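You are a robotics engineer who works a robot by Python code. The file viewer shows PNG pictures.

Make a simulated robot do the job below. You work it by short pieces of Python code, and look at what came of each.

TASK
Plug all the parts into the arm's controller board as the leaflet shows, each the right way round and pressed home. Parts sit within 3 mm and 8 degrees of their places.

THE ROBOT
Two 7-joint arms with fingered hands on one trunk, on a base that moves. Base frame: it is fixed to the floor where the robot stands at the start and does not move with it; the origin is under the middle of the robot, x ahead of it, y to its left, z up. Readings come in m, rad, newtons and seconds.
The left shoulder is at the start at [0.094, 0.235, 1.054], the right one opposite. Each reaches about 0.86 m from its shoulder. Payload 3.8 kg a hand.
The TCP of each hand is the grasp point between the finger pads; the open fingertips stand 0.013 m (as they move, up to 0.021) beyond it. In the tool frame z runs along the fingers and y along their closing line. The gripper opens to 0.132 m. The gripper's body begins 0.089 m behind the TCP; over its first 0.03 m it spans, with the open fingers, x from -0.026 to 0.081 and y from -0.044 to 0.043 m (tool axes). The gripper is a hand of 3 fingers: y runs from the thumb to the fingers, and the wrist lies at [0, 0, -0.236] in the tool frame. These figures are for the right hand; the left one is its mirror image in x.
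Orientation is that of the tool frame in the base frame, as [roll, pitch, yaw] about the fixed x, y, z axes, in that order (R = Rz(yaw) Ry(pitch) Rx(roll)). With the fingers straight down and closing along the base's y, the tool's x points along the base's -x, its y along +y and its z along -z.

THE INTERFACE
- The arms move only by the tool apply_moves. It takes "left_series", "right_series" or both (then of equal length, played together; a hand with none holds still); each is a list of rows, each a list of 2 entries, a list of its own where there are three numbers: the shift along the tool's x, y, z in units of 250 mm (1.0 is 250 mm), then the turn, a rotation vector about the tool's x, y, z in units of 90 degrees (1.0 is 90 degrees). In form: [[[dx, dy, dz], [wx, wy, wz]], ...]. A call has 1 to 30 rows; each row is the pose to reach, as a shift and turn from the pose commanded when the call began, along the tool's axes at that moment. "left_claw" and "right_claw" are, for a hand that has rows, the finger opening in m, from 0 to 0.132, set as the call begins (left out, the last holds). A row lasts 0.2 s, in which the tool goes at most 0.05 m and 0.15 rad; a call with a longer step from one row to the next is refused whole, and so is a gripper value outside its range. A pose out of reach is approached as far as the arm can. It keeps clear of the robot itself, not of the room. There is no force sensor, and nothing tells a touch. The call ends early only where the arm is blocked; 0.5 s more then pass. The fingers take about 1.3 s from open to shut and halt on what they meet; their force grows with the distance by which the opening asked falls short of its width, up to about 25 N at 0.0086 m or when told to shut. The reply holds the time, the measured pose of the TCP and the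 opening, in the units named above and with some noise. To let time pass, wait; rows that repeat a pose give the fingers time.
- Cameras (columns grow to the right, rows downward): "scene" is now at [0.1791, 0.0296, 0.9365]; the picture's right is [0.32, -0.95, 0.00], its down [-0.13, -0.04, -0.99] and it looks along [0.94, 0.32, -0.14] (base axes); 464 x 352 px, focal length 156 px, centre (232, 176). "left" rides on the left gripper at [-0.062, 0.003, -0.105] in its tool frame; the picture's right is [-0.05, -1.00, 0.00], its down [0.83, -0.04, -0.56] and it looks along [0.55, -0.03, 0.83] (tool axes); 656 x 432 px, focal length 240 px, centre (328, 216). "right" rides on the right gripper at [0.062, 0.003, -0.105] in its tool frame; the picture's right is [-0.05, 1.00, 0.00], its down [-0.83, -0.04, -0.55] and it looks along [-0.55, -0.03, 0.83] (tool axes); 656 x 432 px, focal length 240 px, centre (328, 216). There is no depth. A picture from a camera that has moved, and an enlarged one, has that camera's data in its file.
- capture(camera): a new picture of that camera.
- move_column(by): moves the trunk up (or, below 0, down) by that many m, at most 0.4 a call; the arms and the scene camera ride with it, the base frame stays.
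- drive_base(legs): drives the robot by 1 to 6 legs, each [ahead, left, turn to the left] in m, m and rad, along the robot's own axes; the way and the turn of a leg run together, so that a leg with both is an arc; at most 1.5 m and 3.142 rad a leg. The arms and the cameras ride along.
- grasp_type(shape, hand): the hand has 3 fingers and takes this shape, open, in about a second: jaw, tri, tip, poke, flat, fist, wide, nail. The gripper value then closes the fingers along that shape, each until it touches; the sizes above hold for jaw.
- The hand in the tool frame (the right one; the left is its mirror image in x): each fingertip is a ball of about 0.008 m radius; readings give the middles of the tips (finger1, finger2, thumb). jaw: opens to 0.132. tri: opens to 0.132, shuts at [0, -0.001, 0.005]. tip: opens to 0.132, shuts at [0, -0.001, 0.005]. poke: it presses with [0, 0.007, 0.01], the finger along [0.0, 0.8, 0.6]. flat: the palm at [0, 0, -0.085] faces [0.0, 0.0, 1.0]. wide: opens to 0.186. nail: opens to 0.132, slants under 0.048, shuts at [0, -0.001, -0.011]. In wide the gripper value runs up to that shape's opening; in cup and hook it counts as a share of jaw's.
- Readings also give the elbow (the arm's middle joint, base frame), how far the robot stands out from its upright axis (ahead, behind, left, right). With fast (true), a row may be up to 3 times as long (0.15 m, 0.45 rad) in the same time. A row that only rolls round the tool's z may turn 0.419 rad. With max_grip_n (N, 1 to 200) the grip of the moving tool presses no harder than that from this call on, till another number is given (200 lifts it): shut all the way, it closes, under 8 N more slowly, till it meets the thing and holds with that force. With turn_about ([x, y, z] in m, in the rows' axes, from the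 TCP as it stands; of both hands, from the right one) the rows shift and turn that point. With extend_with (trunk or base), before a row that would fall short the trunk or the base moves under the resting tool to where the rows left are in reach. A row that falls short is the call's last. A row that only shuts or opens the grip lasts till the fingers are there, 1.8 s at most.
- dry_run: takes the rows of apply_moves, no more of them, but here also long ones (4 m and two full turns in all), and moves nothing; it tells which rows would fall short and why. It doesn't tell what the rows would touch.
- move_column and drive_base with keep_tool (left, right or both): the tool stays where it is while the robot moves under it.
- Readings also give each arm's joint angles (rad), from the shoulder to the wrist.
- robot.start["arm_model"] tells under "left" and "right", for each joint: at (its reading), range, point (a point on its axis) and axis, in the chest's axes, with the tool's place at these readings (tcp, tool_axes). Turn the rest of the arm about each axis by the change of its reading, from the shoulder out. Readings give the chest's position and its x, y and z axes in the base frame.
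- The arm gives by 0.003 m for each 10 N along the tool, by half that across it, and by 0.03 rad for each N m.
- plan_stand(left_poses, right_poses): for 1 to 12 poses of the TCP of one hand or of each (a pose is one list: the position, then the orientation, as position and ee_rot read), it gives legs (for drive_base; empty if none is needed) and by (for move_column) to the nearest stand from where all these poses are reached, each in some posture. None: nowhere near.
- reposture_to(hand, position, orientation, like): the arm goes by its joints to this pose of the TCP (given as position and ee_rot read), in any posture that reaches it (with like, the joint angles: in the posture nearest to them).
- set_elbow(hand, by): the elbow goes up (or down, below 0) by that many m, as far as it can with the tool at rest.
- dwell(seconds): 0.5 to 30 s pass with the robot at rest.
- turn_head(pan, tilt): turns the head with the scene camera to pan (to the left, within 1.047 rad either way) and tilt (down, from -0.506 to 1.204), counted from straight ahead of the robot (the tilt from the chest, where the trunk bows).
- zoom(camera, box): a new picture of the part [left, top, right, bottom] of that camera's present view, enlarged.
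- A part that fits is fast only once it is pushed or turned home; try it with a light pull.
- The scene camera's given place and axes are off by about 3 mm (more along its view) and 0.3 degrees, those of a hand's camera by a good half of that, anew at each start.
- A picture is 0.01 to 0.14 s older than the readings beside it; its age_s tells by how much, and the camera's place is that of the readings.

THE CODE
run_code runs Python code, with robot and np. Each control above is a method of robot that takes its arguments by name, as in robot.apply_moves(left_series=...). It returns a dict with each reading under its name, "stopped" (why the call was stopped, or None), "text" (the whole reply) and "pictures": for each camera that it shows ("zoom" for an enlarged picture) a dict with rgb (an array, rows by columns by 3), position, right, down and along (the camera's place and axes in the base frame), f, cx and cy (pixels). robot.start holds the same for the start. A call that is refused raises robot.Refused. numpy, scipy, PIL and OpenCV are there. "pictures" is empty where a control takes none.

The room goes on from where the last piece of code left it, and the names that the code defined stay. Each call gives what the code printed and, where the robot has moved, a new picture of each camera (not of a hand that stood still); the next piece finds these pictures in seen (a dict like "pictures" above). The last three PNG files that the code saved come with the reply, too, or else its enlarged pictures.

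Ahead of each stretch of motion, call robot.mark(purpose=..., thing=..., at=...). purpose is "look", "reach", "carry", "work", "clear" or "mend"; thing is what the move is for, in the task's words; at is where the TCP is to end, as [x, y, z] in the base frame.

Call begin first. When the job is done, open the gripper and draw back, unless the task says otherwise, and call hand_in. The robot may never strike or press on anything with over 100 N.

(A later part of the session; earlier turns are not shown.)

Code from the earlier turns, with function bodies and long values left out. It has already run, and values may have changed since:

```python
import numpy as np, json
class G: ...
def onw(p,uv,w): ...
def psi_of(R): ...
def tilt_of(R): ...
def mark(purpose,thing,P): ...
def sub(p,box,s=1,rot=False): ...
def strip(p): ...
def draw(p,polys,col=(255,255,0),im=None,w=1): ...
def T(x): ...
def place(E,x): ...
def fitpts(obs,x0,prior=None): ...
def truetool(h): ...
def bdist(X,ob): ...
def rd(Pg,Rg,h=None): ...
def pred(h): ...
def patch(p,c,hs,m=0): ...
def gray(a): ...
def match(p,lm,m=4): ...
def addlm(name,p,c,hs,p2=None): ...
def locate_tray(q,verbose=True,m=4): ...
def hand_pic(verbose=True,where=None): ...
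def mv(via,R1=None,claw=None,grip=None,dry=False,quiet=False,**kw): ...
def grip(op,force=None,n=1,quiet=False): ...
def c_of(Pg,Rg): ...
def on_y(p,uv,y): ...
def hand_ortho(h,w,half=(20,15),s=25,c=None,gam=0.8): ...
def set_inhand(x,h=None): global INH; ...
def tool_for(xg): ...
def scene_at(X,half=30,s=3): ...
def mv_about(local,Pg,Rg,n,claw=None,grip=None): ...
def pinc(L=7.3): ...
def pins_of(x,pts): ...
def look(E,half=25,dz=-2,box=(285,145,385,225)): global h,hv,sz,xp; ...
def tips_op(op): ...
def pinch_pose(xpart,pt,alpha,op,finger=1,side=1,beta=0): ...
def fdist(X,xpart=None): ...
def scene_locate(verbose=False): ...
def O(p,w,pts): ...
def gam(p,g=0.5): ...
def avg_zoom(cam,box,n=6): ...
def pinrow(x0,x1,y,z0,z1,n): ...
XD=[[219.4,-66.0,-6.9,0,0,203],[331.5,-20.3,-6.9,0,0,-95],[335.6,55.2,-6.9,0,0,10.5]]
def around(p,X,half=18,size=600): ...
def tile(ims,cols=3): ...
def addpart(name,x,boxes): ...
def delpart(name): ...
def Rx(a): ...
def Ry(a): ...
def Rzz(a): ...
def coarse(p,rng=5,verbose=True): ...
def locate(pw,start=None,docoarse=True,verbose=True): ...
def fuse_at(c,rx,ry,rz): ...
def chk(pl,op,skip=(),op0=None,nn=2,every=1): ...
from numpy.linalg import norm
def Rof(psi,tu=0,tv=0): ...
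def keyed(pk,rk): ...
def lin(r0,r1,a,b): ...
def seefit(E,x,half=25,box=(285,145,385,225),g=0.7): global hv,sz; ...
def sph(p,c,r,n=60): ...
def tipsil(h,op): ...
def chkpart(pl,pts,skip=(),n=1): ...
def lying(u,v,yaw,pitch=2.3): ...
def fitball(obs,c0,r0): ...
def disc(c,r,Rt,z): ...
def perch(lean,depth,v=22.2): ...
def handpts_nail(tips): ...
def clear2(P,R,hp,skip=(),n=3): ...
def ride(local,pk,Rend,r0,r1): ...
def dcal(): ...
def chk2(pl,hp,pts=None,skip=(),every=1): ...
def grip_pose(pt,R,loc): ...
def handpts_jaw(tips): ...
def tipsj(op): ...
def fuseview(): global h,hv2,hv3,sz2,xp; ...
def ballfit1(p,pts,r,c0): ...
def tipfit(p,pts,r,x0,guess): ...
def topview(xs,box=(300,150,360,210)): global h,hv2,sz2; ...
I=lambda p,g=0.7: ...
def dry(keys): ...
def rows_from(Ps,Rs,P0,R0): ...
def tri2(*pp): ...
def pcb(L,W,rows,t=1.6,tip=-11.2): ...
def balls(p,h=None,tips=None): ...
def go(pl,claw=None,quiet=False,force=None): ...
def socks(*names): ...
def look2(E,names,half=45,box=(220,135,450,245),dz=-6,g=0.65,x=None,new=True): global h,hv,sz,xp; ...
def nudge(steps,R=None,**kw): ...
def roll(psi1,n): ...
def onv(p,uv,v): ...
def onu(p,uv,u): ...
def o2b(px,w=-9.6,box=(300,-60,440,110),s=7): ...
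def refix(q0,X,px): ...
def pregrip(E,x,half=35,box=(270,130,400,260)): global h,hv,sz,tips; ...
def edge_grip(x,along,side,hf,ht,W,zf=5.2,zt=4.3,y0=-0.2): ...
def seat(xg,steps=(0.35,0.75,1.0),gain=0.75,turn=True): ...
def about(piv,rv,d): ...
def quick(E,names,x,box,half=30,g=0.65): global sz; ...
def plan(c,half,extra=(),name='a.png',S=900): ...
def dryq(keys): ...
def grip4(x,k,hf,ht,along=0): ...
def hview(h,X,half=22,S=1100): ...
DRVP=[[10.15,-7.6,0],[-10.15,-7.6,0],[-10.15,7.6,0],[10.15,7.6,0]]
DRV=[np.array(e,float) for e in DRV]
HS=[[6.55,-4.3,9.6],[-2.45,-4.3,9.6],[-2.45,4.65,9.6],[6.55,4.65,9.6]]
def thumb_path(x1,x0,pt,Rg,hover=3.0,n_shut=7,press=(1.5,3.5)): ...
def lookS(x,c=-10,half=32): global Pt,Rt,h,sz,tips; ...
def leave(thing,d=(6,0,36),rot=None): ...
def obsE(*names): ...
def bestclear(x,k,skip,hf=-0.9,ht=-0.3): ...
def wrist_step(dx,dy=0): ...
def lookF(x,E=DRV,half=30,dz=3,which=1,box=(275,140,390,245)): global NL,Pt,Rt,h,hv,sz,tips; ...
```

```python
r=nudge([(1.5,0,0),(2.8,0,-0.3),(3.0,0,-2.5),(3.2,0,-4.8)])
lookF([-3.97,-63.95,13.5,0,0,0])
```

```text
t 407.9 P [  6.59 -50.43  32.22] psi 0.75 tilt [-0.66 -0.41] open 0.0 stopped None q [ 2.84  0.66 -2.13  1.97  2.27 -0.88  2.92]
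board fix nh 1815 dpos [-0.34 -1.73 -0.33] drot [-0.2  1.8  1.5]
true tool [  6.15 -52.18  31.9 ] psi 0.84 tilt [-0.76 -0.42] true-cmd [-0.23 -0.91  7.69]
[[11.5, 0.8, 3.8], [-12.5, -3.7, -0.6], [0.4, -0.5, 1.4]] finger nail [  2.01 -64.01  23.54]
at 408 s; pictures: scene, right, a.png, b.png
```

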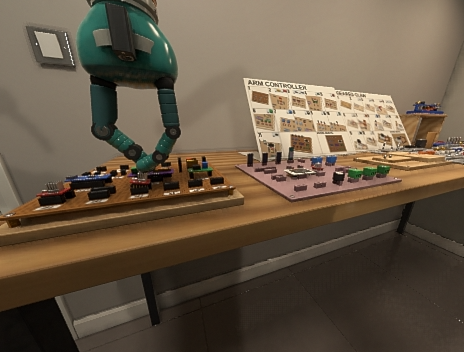

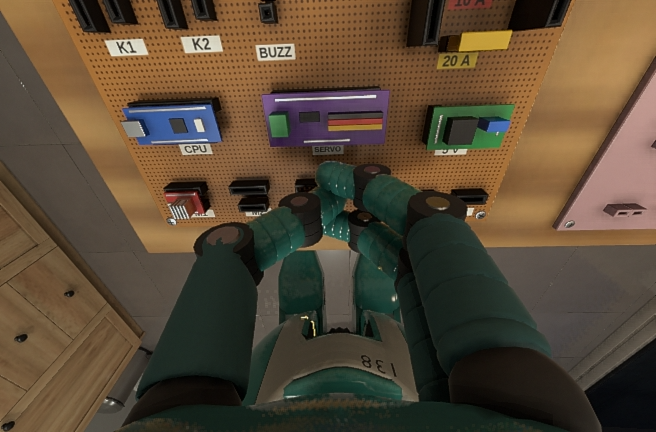

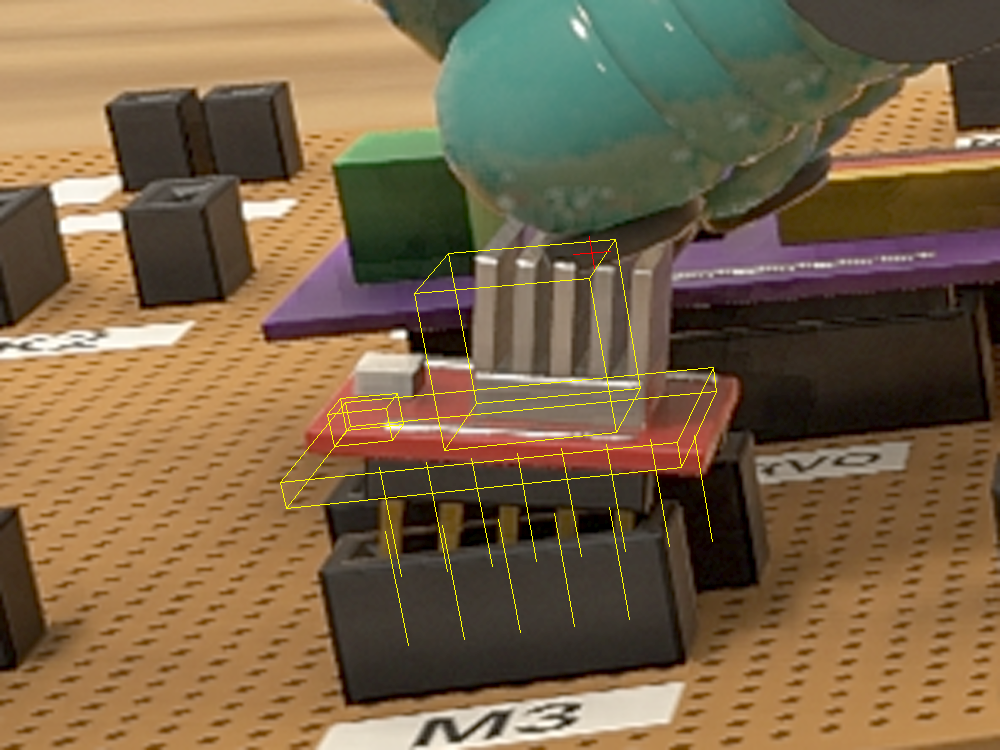

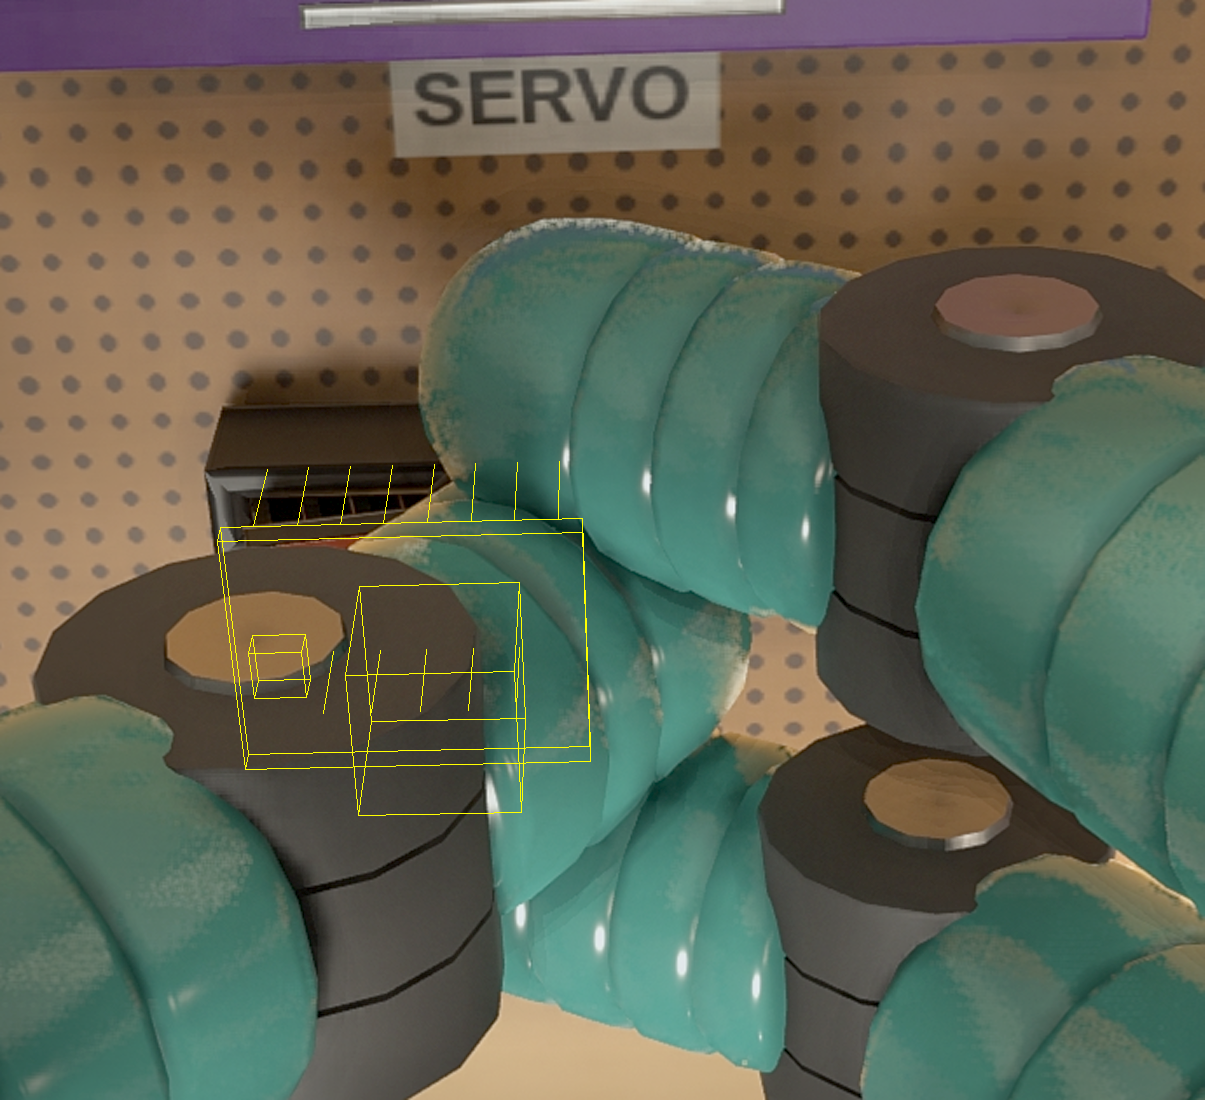

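```python
r=nudge([(-1.4,0,-0.4),(-2.4,0,-1.8),(-2.8,0,-3.6),(-2.8,0,-5.2)])
lookF([-3.97,-63.95,12.1,0,0,0])
```

```text
t 409.2 P [  4.53 -49.06  27.92] psi 0.81 tilt [-0.61 -0.12] open 0.0 stopped None q [ 2.84  0.65 -2.13  1.97  2.27 -0.87  2.94]
board fix nh 1786 dpos [-0.96 -3.13  0.82] drot [-1.   1.7  0.5]
true tool [  3.42 -52.3   28.8 ] psi 0.84 tilt [-0.7  -0.18] true-cmd [-0.16 -1.02  9.79]
[[11.5, 0.8, 3.8], [-11.8, -3.6, -1.2], [0.4, -0.5, 1.4]] finger nail [ -0.6  -64.08  20.98]
at 409 s; pictures: scene, right, a.png, b.png
```

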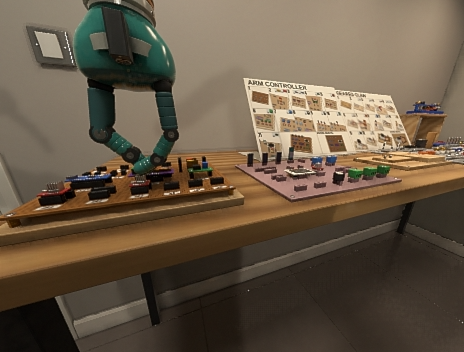

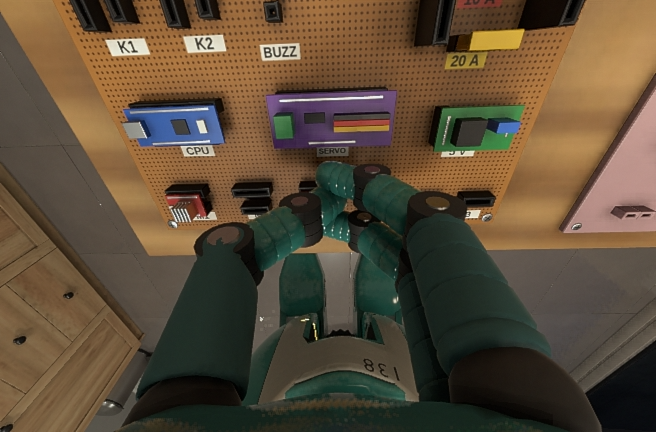

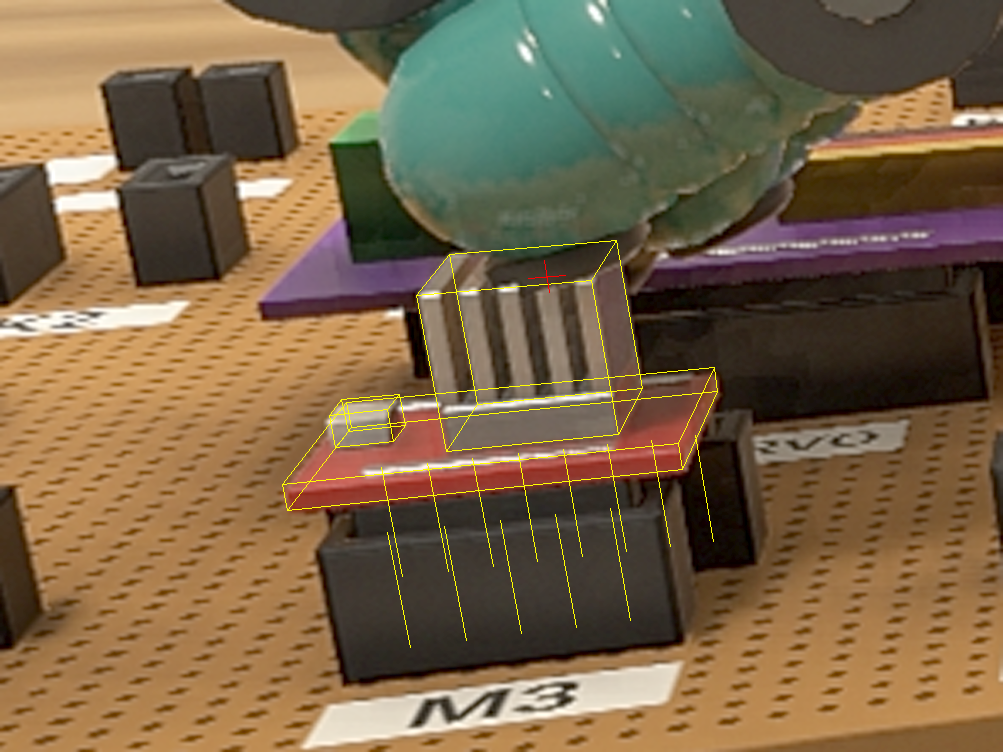

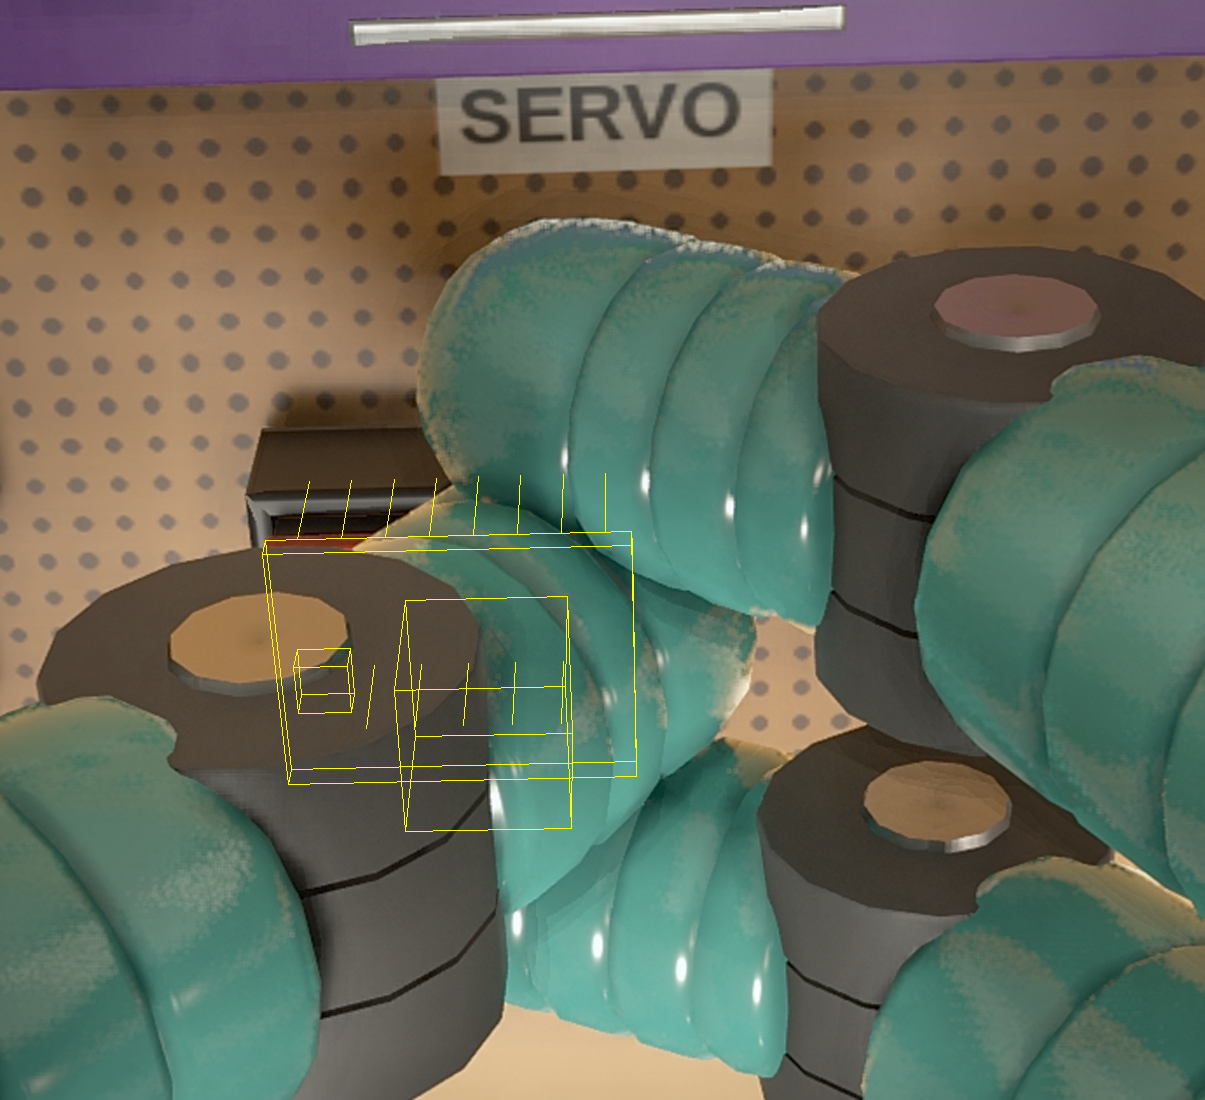

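```python
addpart('M3',[-4,-64,12.1,0,0,0],[(-10.15,10.15,-7.6,7.6,-1.6,0),(-2.5,6.6,-4.5,4.5,0,9.6)])
r=leave('red driver',(8,1,40))
(Pg,Rg),W=grip4(XD[1],90,-0.9,-0.3);ps=psi_of(Rg);ps=ps-360 if ps>180 else ps
offT=np.array([0.3,-0.6,1.3]);Ph=Pg-offT+[0,0,24]
mark('reach','red driver',Pg)
pl=keyed([(2,(52,-48,66)),(7,(255,-27,64)),(10,Ph+[-4,0,17]),(13,Ph)],lin(0,12,(1,0,0),(ps,*tilt_of(Rg))))
tx=robot.dry_run(right_series=rows_from(*pl))['text'][:100];print(tx)
if tx.startswith('every'):
    r=go(pl,claw=23)
    h=hand_pic()
    hv=hview(h,XD[1][:3],36,1300)
    draw(hv,obsE('hD2b','hD2a'),col=(0,255,255),im=draw(gam(hv,0.7),place(DRV,XD[1]))).save('a.png')
    scene_locate();sz=scene_at([-4,-64,12],30);draw(gam(sz,0.7),place(DRV,[-4,-64,12.1,0,0,0])).save('b.png')
```

```text
rows 3 max step 16.5 mm 0.000 rad
t 410.4 P [ 10.18 -48.89  61.22] psi 0.76 tilt [-0.15 -0.06] open 0.0 stopped None q [ 2.85  0.73 -2.06  1.96  2.27 -0.99  2.93]
rows 13 max step 47.1 mm 0.010 rad
every row is in reach
right fingertips at the last pose, as now bent (base frame): [[0.61, 0.098, 0.
t 413.3 P [331.8  -20.04  19.22] psi 354.92 tilt [ 0.36 -0.2 ] open 23.1 stopped None q [ 2.52  1.71 -2.02  2.14  1.81 -1.34  2.5 ]
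tray fix 9 adj [-1.24 -0.77  1.11  0.02  1.74  1.66] res {'term0': 0.27} rms 0.10
true tool [330.47 -20.82  20.34] psi 355.01 tilt [ 0.26 -0.2 ] true-cmd [-0.63 -1.13  0.39]
at 413 s; pictures: scene, right, a.png, b.png
```

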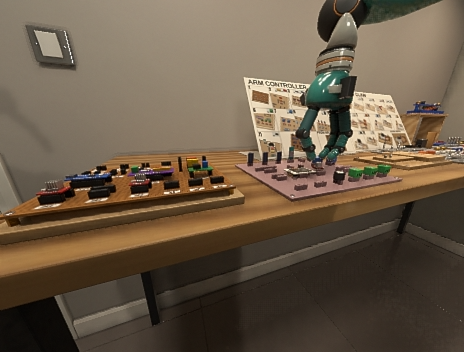

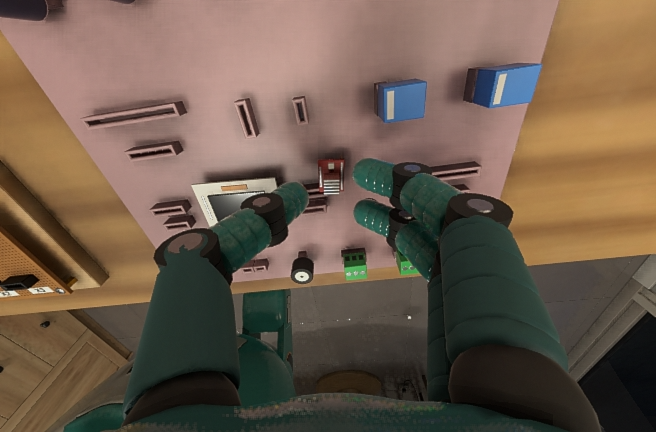

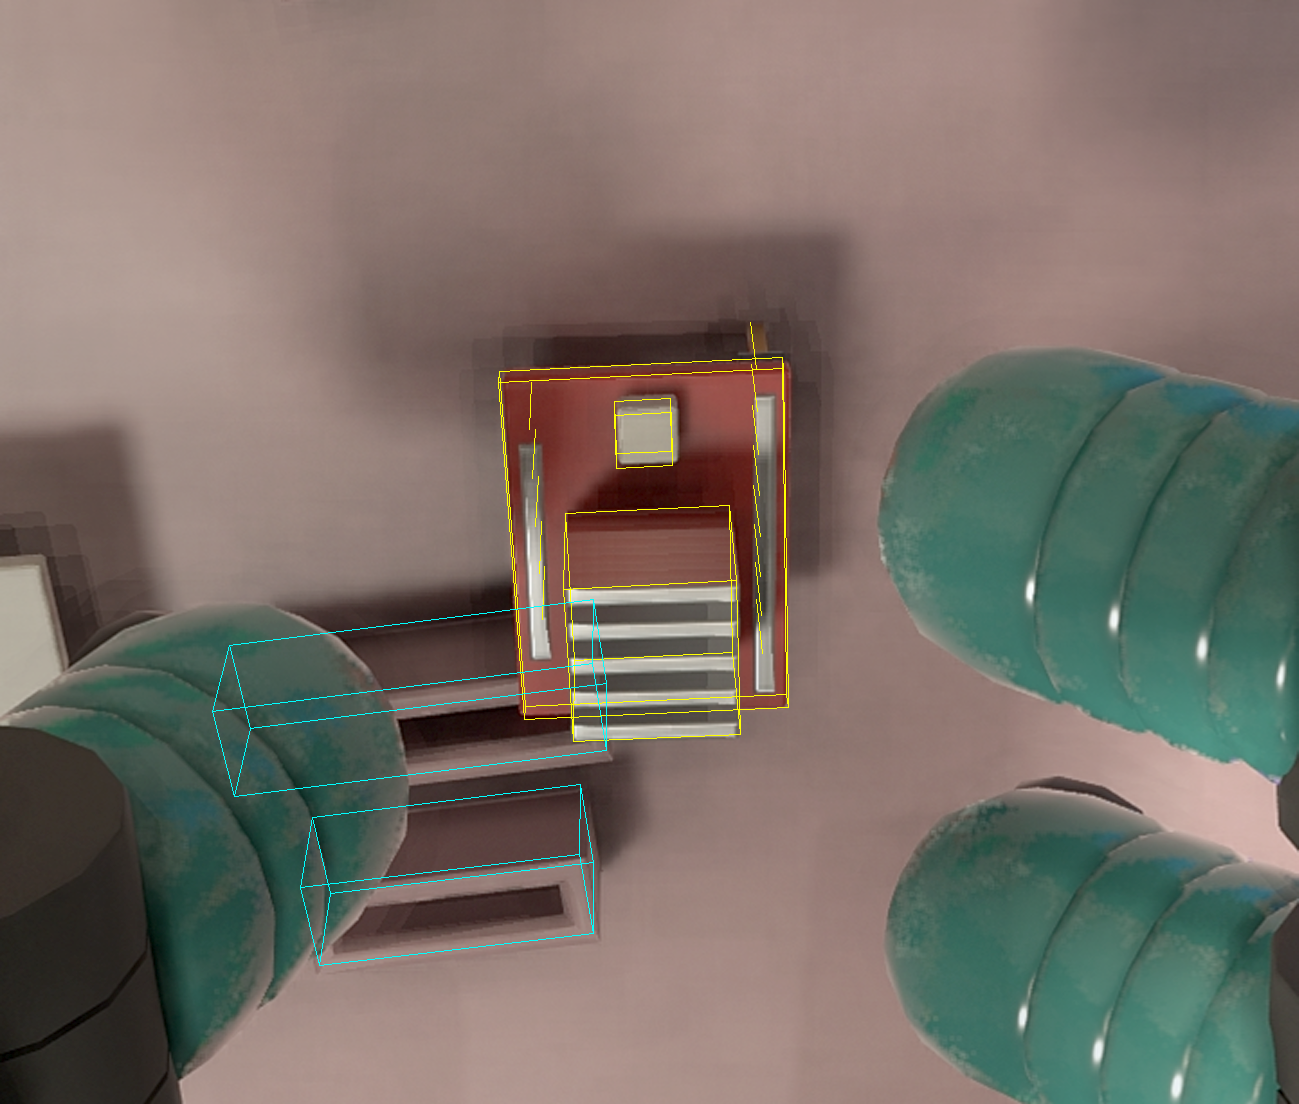

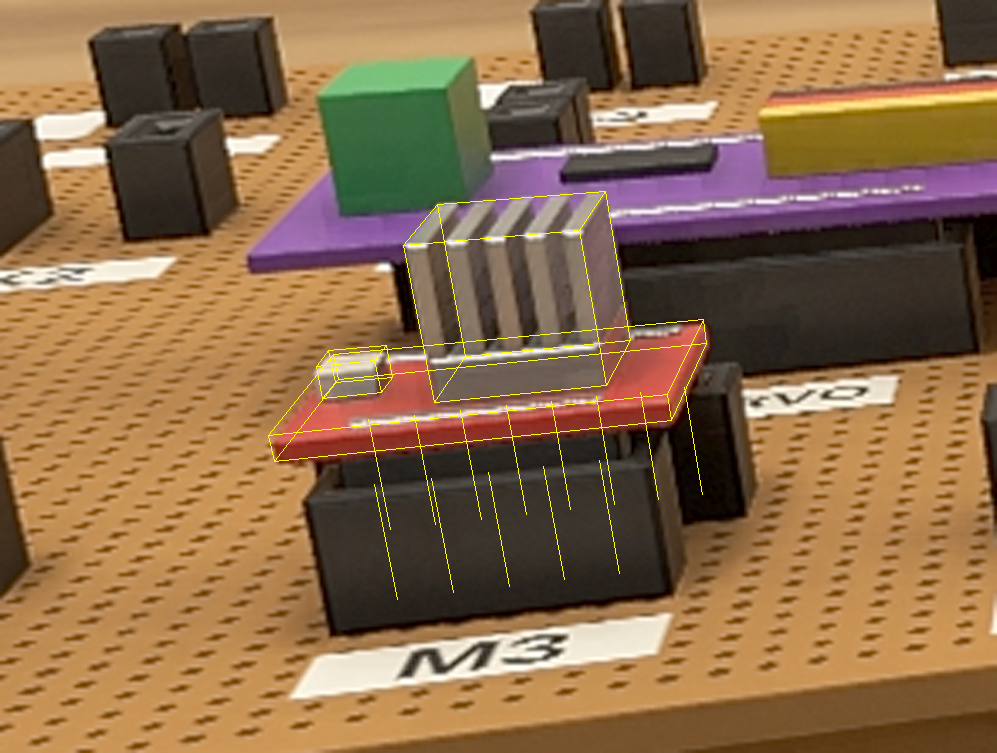

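```python
xd,res=fitpts([(hv,DRVP,[(521,718),(499,382),(790,368),(789,707)])],XD[1],prior=[5,5,0.02,0.02,0.02,10]);print(xd.round(2),np.round(res,2))
print(onw(hv,(400,697),-9.6),onw(hv,(518,680),-9.6),onw(hv,(612,759),-9.6))
hA=strip(h);hA['rgb']=h['rgb']
(Pg,Rg),W=grip4(xd,90,-1.2,-0.6);Pg=Pg+Rg[:,0]*0.2
print(Pg,[clear2(Pg,Rg,handpts_jaw(tipsj(op)),skip=('drv1.0','drv1.1'),n=2) for op in (23,12.5)])
Pc,Rc=c_of(Pg,Rg);d=Pc-G.cmd[0]+[0,0,7];print(d)
r=nudge([d*[1,1,0.35],d*[1,1,0.75],d],R=Rc)
h=hand_pic();Pt,Rt=truetool(h);print('err in tool axes',((Pt-Pg)@Rg).round(2))
hv=hview(h,xd[:3],36,1300);draw(hv,obsE('hD2b','hD2a'),col=(0,255,255),im=draw(gam(hv,0.7),place(DRV,xd))).save('a.png')
```

```text
[331.53 -20.23  -6.9   -0.     0.   -95.55] [ 0.15 -0.02  0.11 -0.09 -0.18  0.05 -0.08  0.04  0.    0.    0.   -0.    0.   -0.01]
[[315.7562 -28.6708  -9.6   ]] [[322.761  -28.5277  -9.6   ]] [[327.4659 -34.4876  -9.6   ]]
[331.4546 -20.0177  -3.0503] [[(0.4, 'tray', 'thn'), (1.7, 'hD2a', 'th')], [(0.2, 'tray', 'thn'), (1.2, 'hD2a', 'th')]]
[  0.981    0.8065 -16.386 ]
t 414.3 P [331.12 -19.04   3.92] psi 354.51 tilt [0.45 0.13] open 23.1 stopped None q [ 2.48  1.7  -2.03  2.15  1.77 -1.3   2.52]
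tray fix 8 adj [ 0.39 -1.08  0.04  1.95  0.89 -0.6 ] res {} rms 0.10
true tool [331.37 -19.91   3.85] psi 354.48 tilt [0.4  0.24] true-cmd [-0.71 -1.03  0.28]
err in tool axes [ 0.1  -0.02 -6.9 ]
at 414 s; pictures: scene, right, a.png
```

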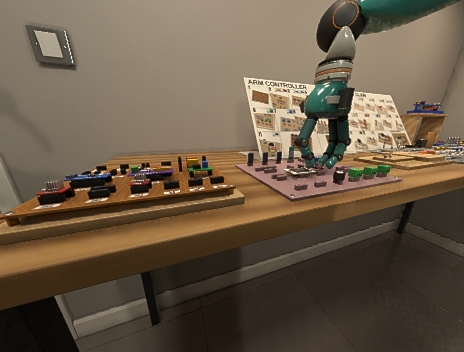

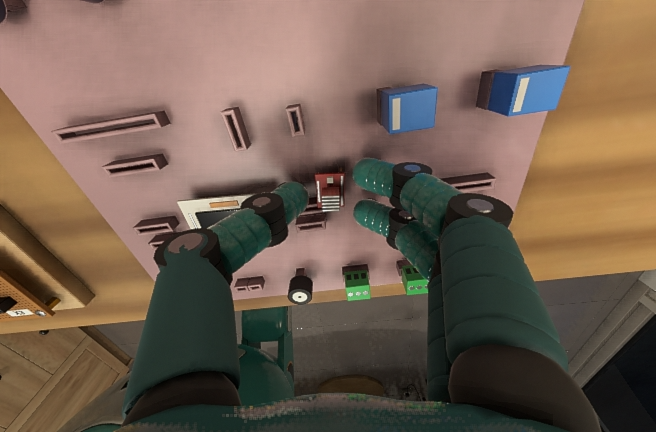

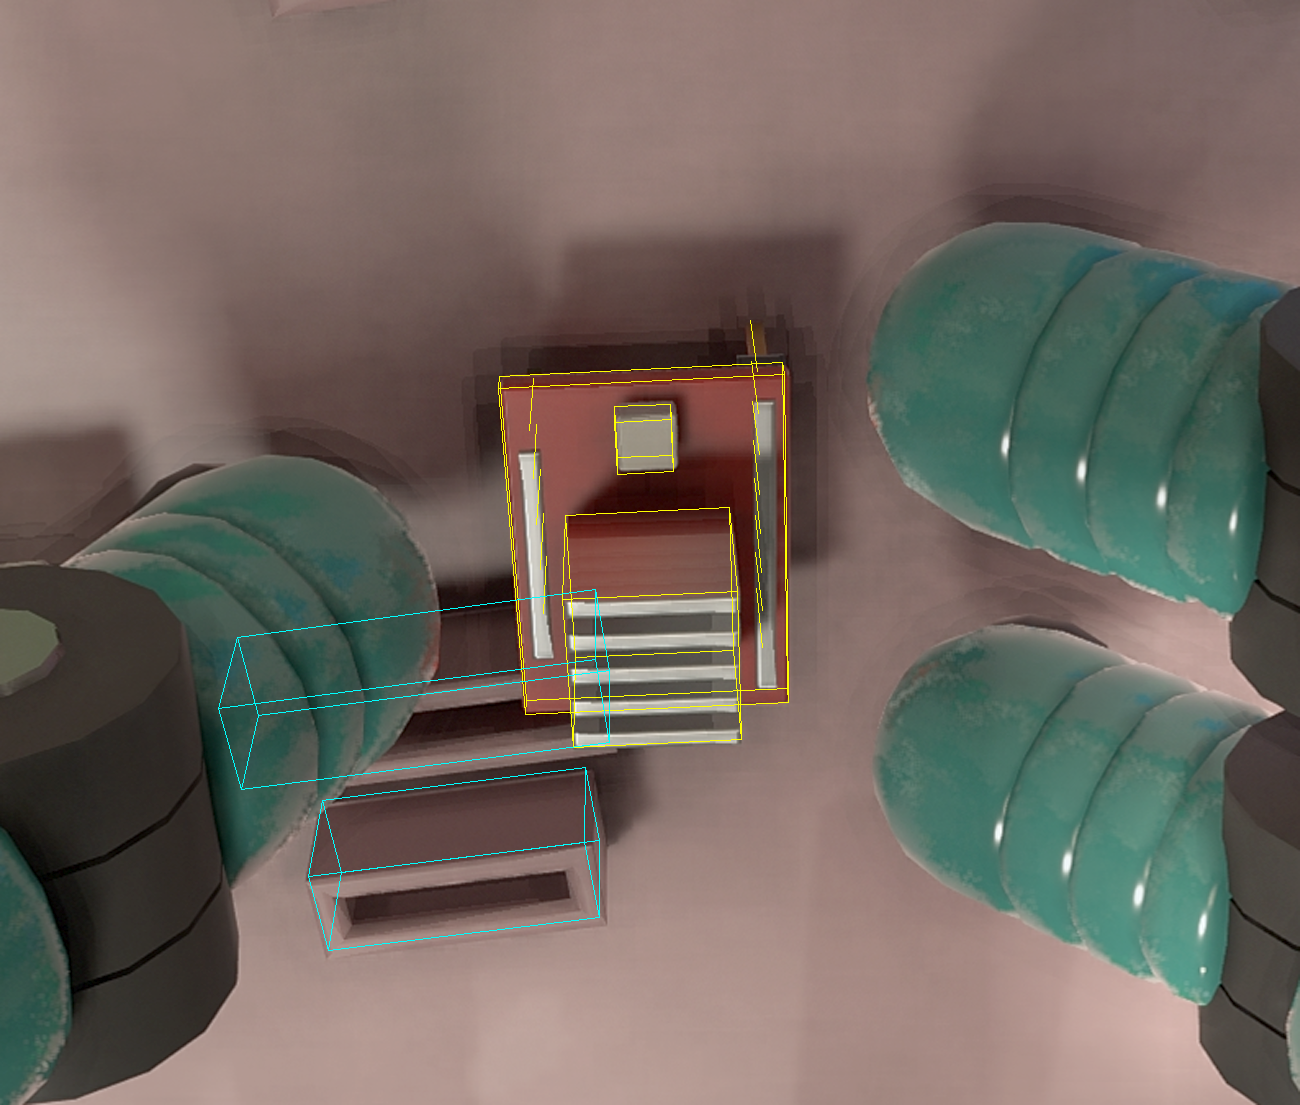

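```python
r=nudge([(0,0,-3.6),(0,0,-7.0)])
h=hand_pic();e=(truetool(h)[0]-Pg)@Rg;print('err in tool axes',e.round(2))
if abs(e[0])<0.9 and abs(e[1])<1.1 and e[2]>-0.5:
    r=nudge([(0,0,0)]*4,claw=5,force=6)
pregrip(DRV,xd,half=30,box=(275,140,390,245))
draw(gam(hv,0.7),place(DRV,xd)).save('a.png')
```

```text
t 415.0 P [330.75 -18.7   -1.28] psi 354.51 tilt [0.46 0.24] open 23.1 stopped None q [ 2.46  1.7  -2.04  2.15  1.76 -1.28  2.52]
tray fix 8 adj [ 0.9  -0.98 -1.21  0.97  1.25 -0.2 ] res {} rms 0.10
true tool [331.51 -19.58  -2.55] psi 354.50 tilt [0.39 0.3 ] true-cmd [-0.57 -0.69  0.89]
err in tool axes [ 0.44  0.02 -0.5 ]
tray fix 8 adj [ 0.9  -0.99 -1.21  0.97  1.22 -0.24] res {'rel0': 0.28} rms 0.11
true tool [331.51 -19.59  -2.55] psi 354.50 tilt [0.39 0.3 ] true-cmd [-0.57 -0.7   0.89]
open 23.1 [[11.9, 19.4, 4.9], [-12.0, 19.9, 4.3], [0.4, -19.9, 3.7]] 
tips in part frame [[-12.58, 19.33, -0.36], [11.32, 19.85, 0.11], [-1.04, -19.96, 0.53]]
at 415 s; pictures: scene, right, b.png, a.png
```

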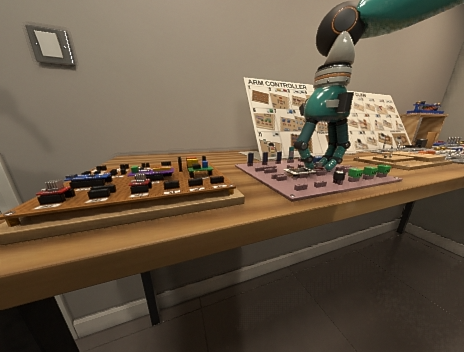

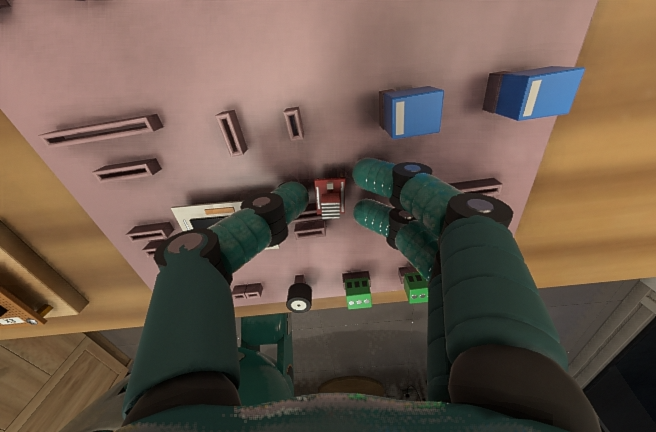

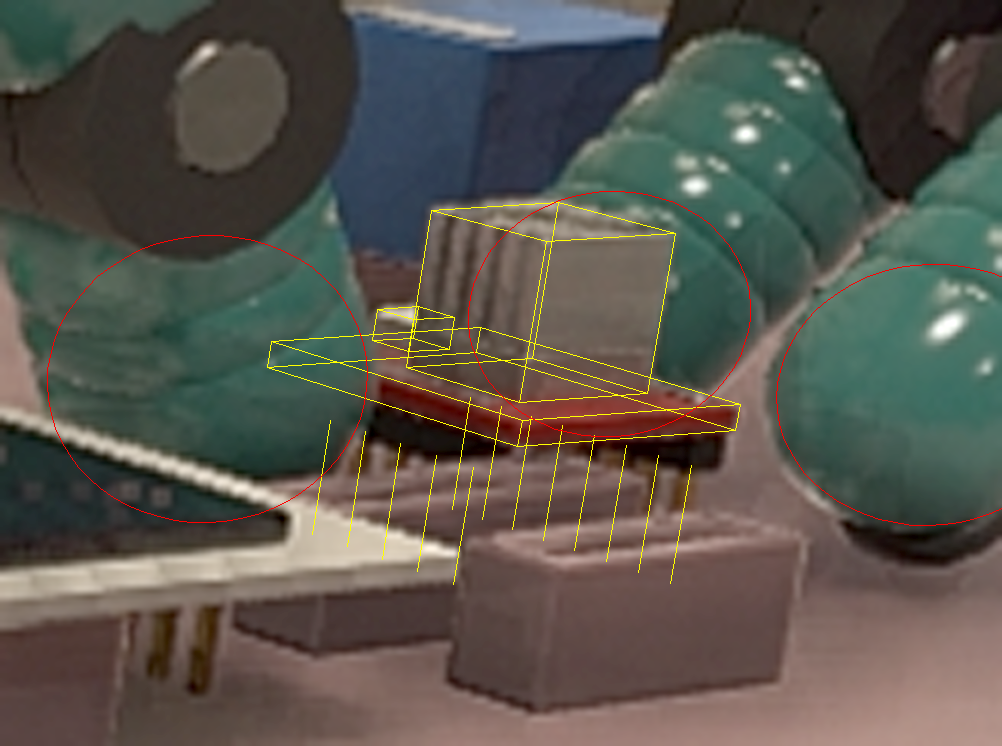

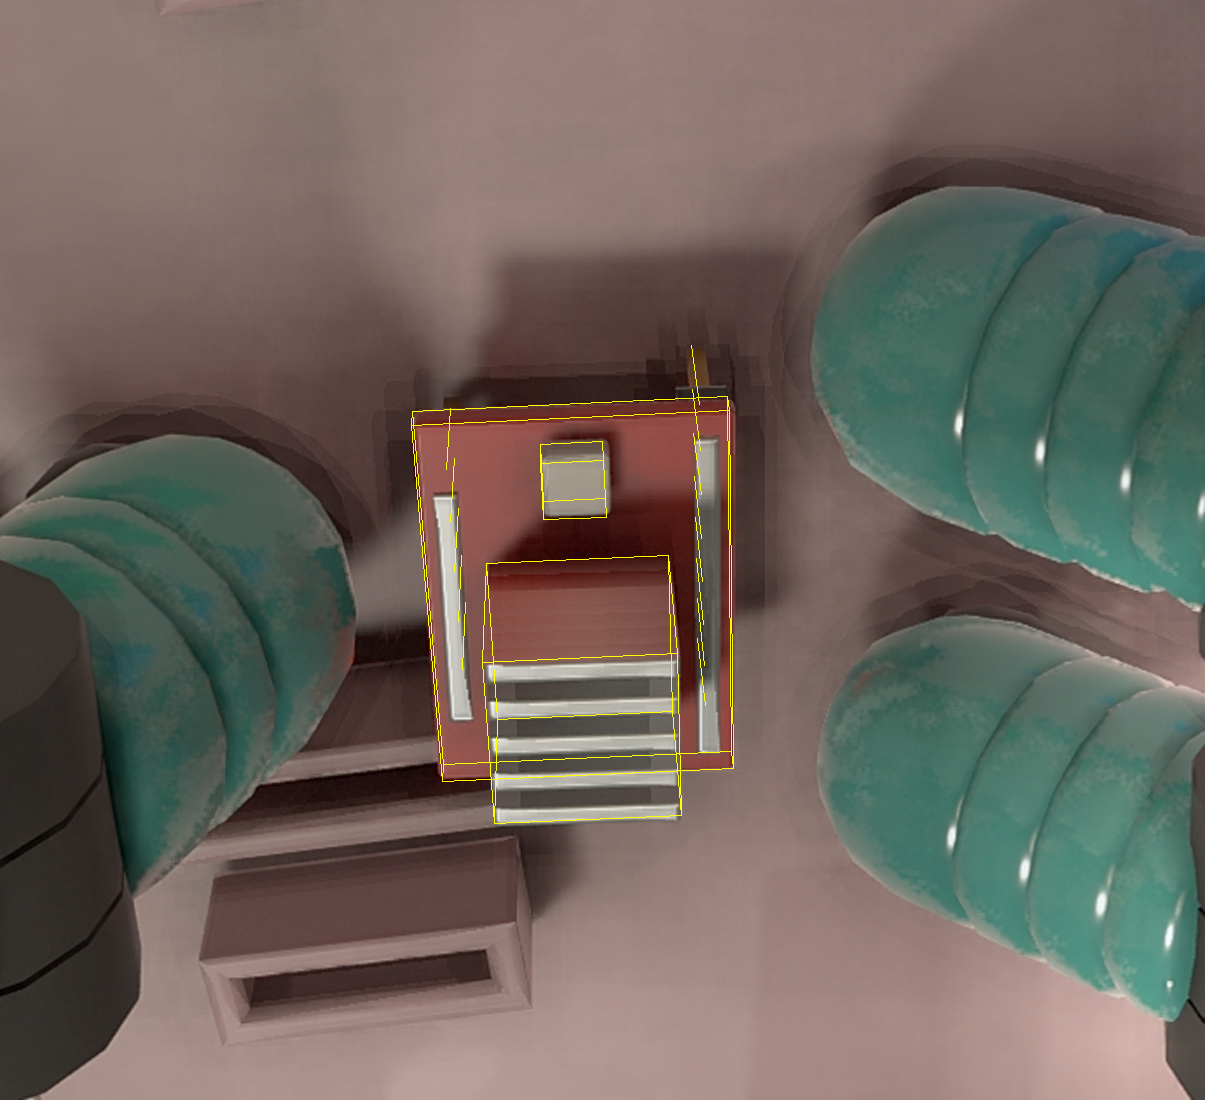

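```python
r=nudge([(0,-0.35,-1.0)]*4,claw=5,force=6)
pregrip(DRV,xd,half=30,box=(275,140,390,245))
draw(gam(hv,0.7),place(DRV,xd)).save('a.png')
```

```text
t 416.2 P [331.46 -19.29  -3.68] psi 354.51 tilt [0.46 0.24] open 13.1 stopped None q [ 2.46  1.7  -2.04  2.15  1.75 -1.28  2.52]
tray fix 7 adj [ 0.12 -0.47  0.16  0.69  0.79 -0.22] res {} rms 0.08
true tool [331.49 -19.68  -3.56] psi 354.50 tilt [0.42 0.28] true-cmd [-0.6  -0.45  0.87]
open 13.1 [[12.6, 13.9, 5.7], [-12.4, 14.5, 5.5], [-0.3, -13.7, 2.5]] 
tips in part frame [[-13.18, 13.83, -2.2], [11.82, 14.45, -2.13], [-0.24, -13.78, 0.74]]
at 416 s; pictures: scene, right, b.png, a.png
```

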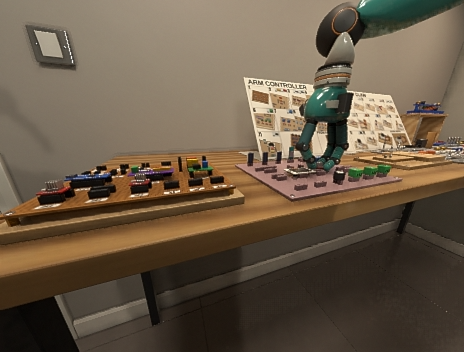

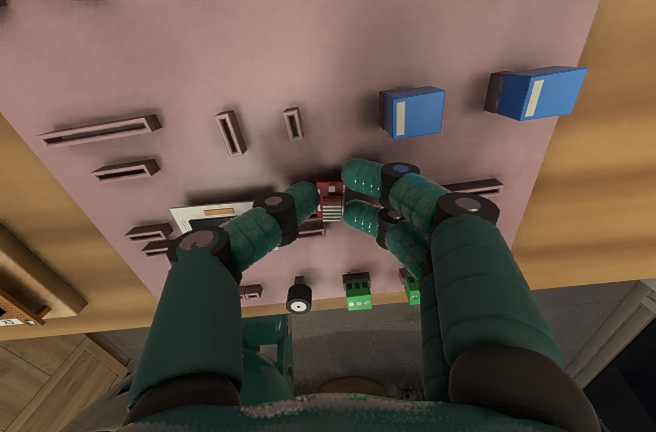

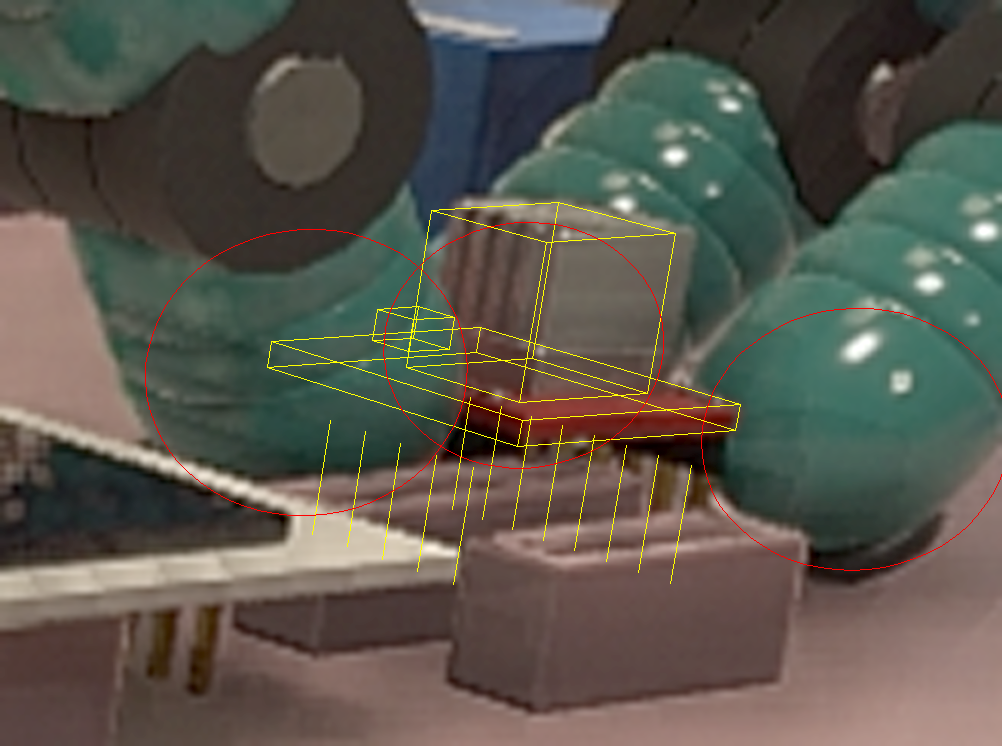

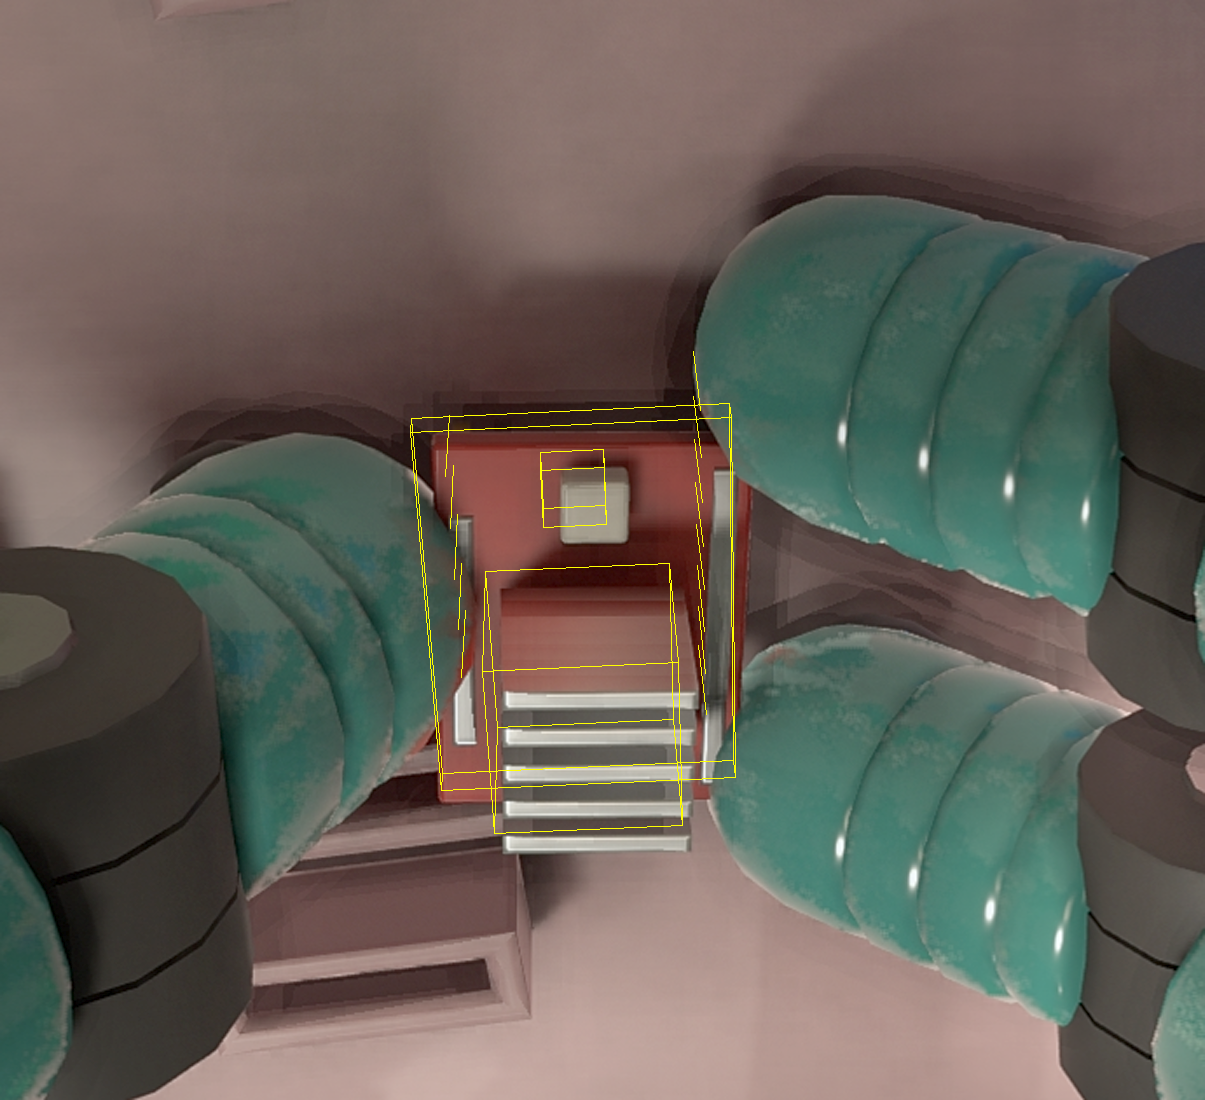

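```python
xg,res=fitpts([(hv,HS+DRVP[:2],[(504,852),(504,692),(697,692),(690,851),(438,800),(433,446)]),(sz,[HS[3],HS[0]],[(690,231),(570,236)])],xd+[0.8,-0.8,0.4,0,0,-3],prior=[9,9,0.6,5,5,20]);print(xg.round(2),np.round(res,2))
def contacts(x,lo=(-10.15,-7.6,-1.6),hi=(10.15,7.6,0),tp=None):
    Pt,Rt=truetool(h);t,R=T(x);tp=np.array(G.r['right_fingertips'])*1000 if tp is None else tp;tp=tp.copy();tp[:,0]=[11.7,-11.7,0]
    for c in (tp@Rt.T+Pt-t)@R:
        q=np.clip(c,lo,hi);print('ball',c.round(1),'dist %.2f'%norm(c-q),'normal',((q-c)/norm(c-q)).round(2))
contacts(xg);set_inhand(xg)
mark('carry','red driver',[-44,-64,24])
r=nudge([(0,0.1,1.5),(0,0.3,5),(0,0.5,10),(-0.5,0.5,15)])
h=hand_pic();xl=pred(h);print(xl.round(2),np.round(np.array(G.r['right_fingertips'])*1000,1).tolist())
hv=sub(h,(275,140,390,245),1100/105/6);draw(gam(hv,0.7),place(DRV,xl)).save('a.png')
scene_locate();sz=scene_at(xl[:3],30);draw(gam(sz,0.7),place(DRV,xl)).save('b.png')
```

```text
[331.86 -20.92  -6.29  -0.83   1.25 -98.49] [ 0.01  0.01 -0.07  0.03  0.04 -0.04  0.06 -0.03  0.11  0.02 -0.13  0.01  0.47  0.03 -0.47 -0.02 -0.01  0.    0.05 -0.02  0.04  0.  ]
ball [-13.5  12.8  -2.9] dist 6.34 normal [ 0.53 -0.82  0.21]
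ball [ 9.8 14.6 -2.3] dist 7.04 normal [ 0.   -0.99  0.1 ]
ball [ -0.5 -14.2  -0.1] dist 6.62 normal [0. 1. 0.]
in hand [-1.21  0.48  2.72]
t 417.4 P [331.03 -18.55  12.52] psi 354.51 tilt [0.4  0.25] open 12.7 stopped None q [ 2.5   1.7  -2.04  2.15  1.78 -1.31  2.52]
tray fix 7 adj [-0.05 -1.38 -0.61  0.74  0.3  -0.46] res {'rel0': 0.26} rms 0.10
true tool [330.93 -19.85  11.87] psi 354.48 tilt [0.39 0.29] true-cmd [-0.65 -1.11  1.3 ]
[331.3  -21.08   9.14  -0.86   1.26 -98.51] [[12.0, 12.4, 4.4], [-12.4, 14.5, 5.5], [0.7, -15.3, 3.9]]
at 417 s; pictures: scene, right, a.png, b.png
```

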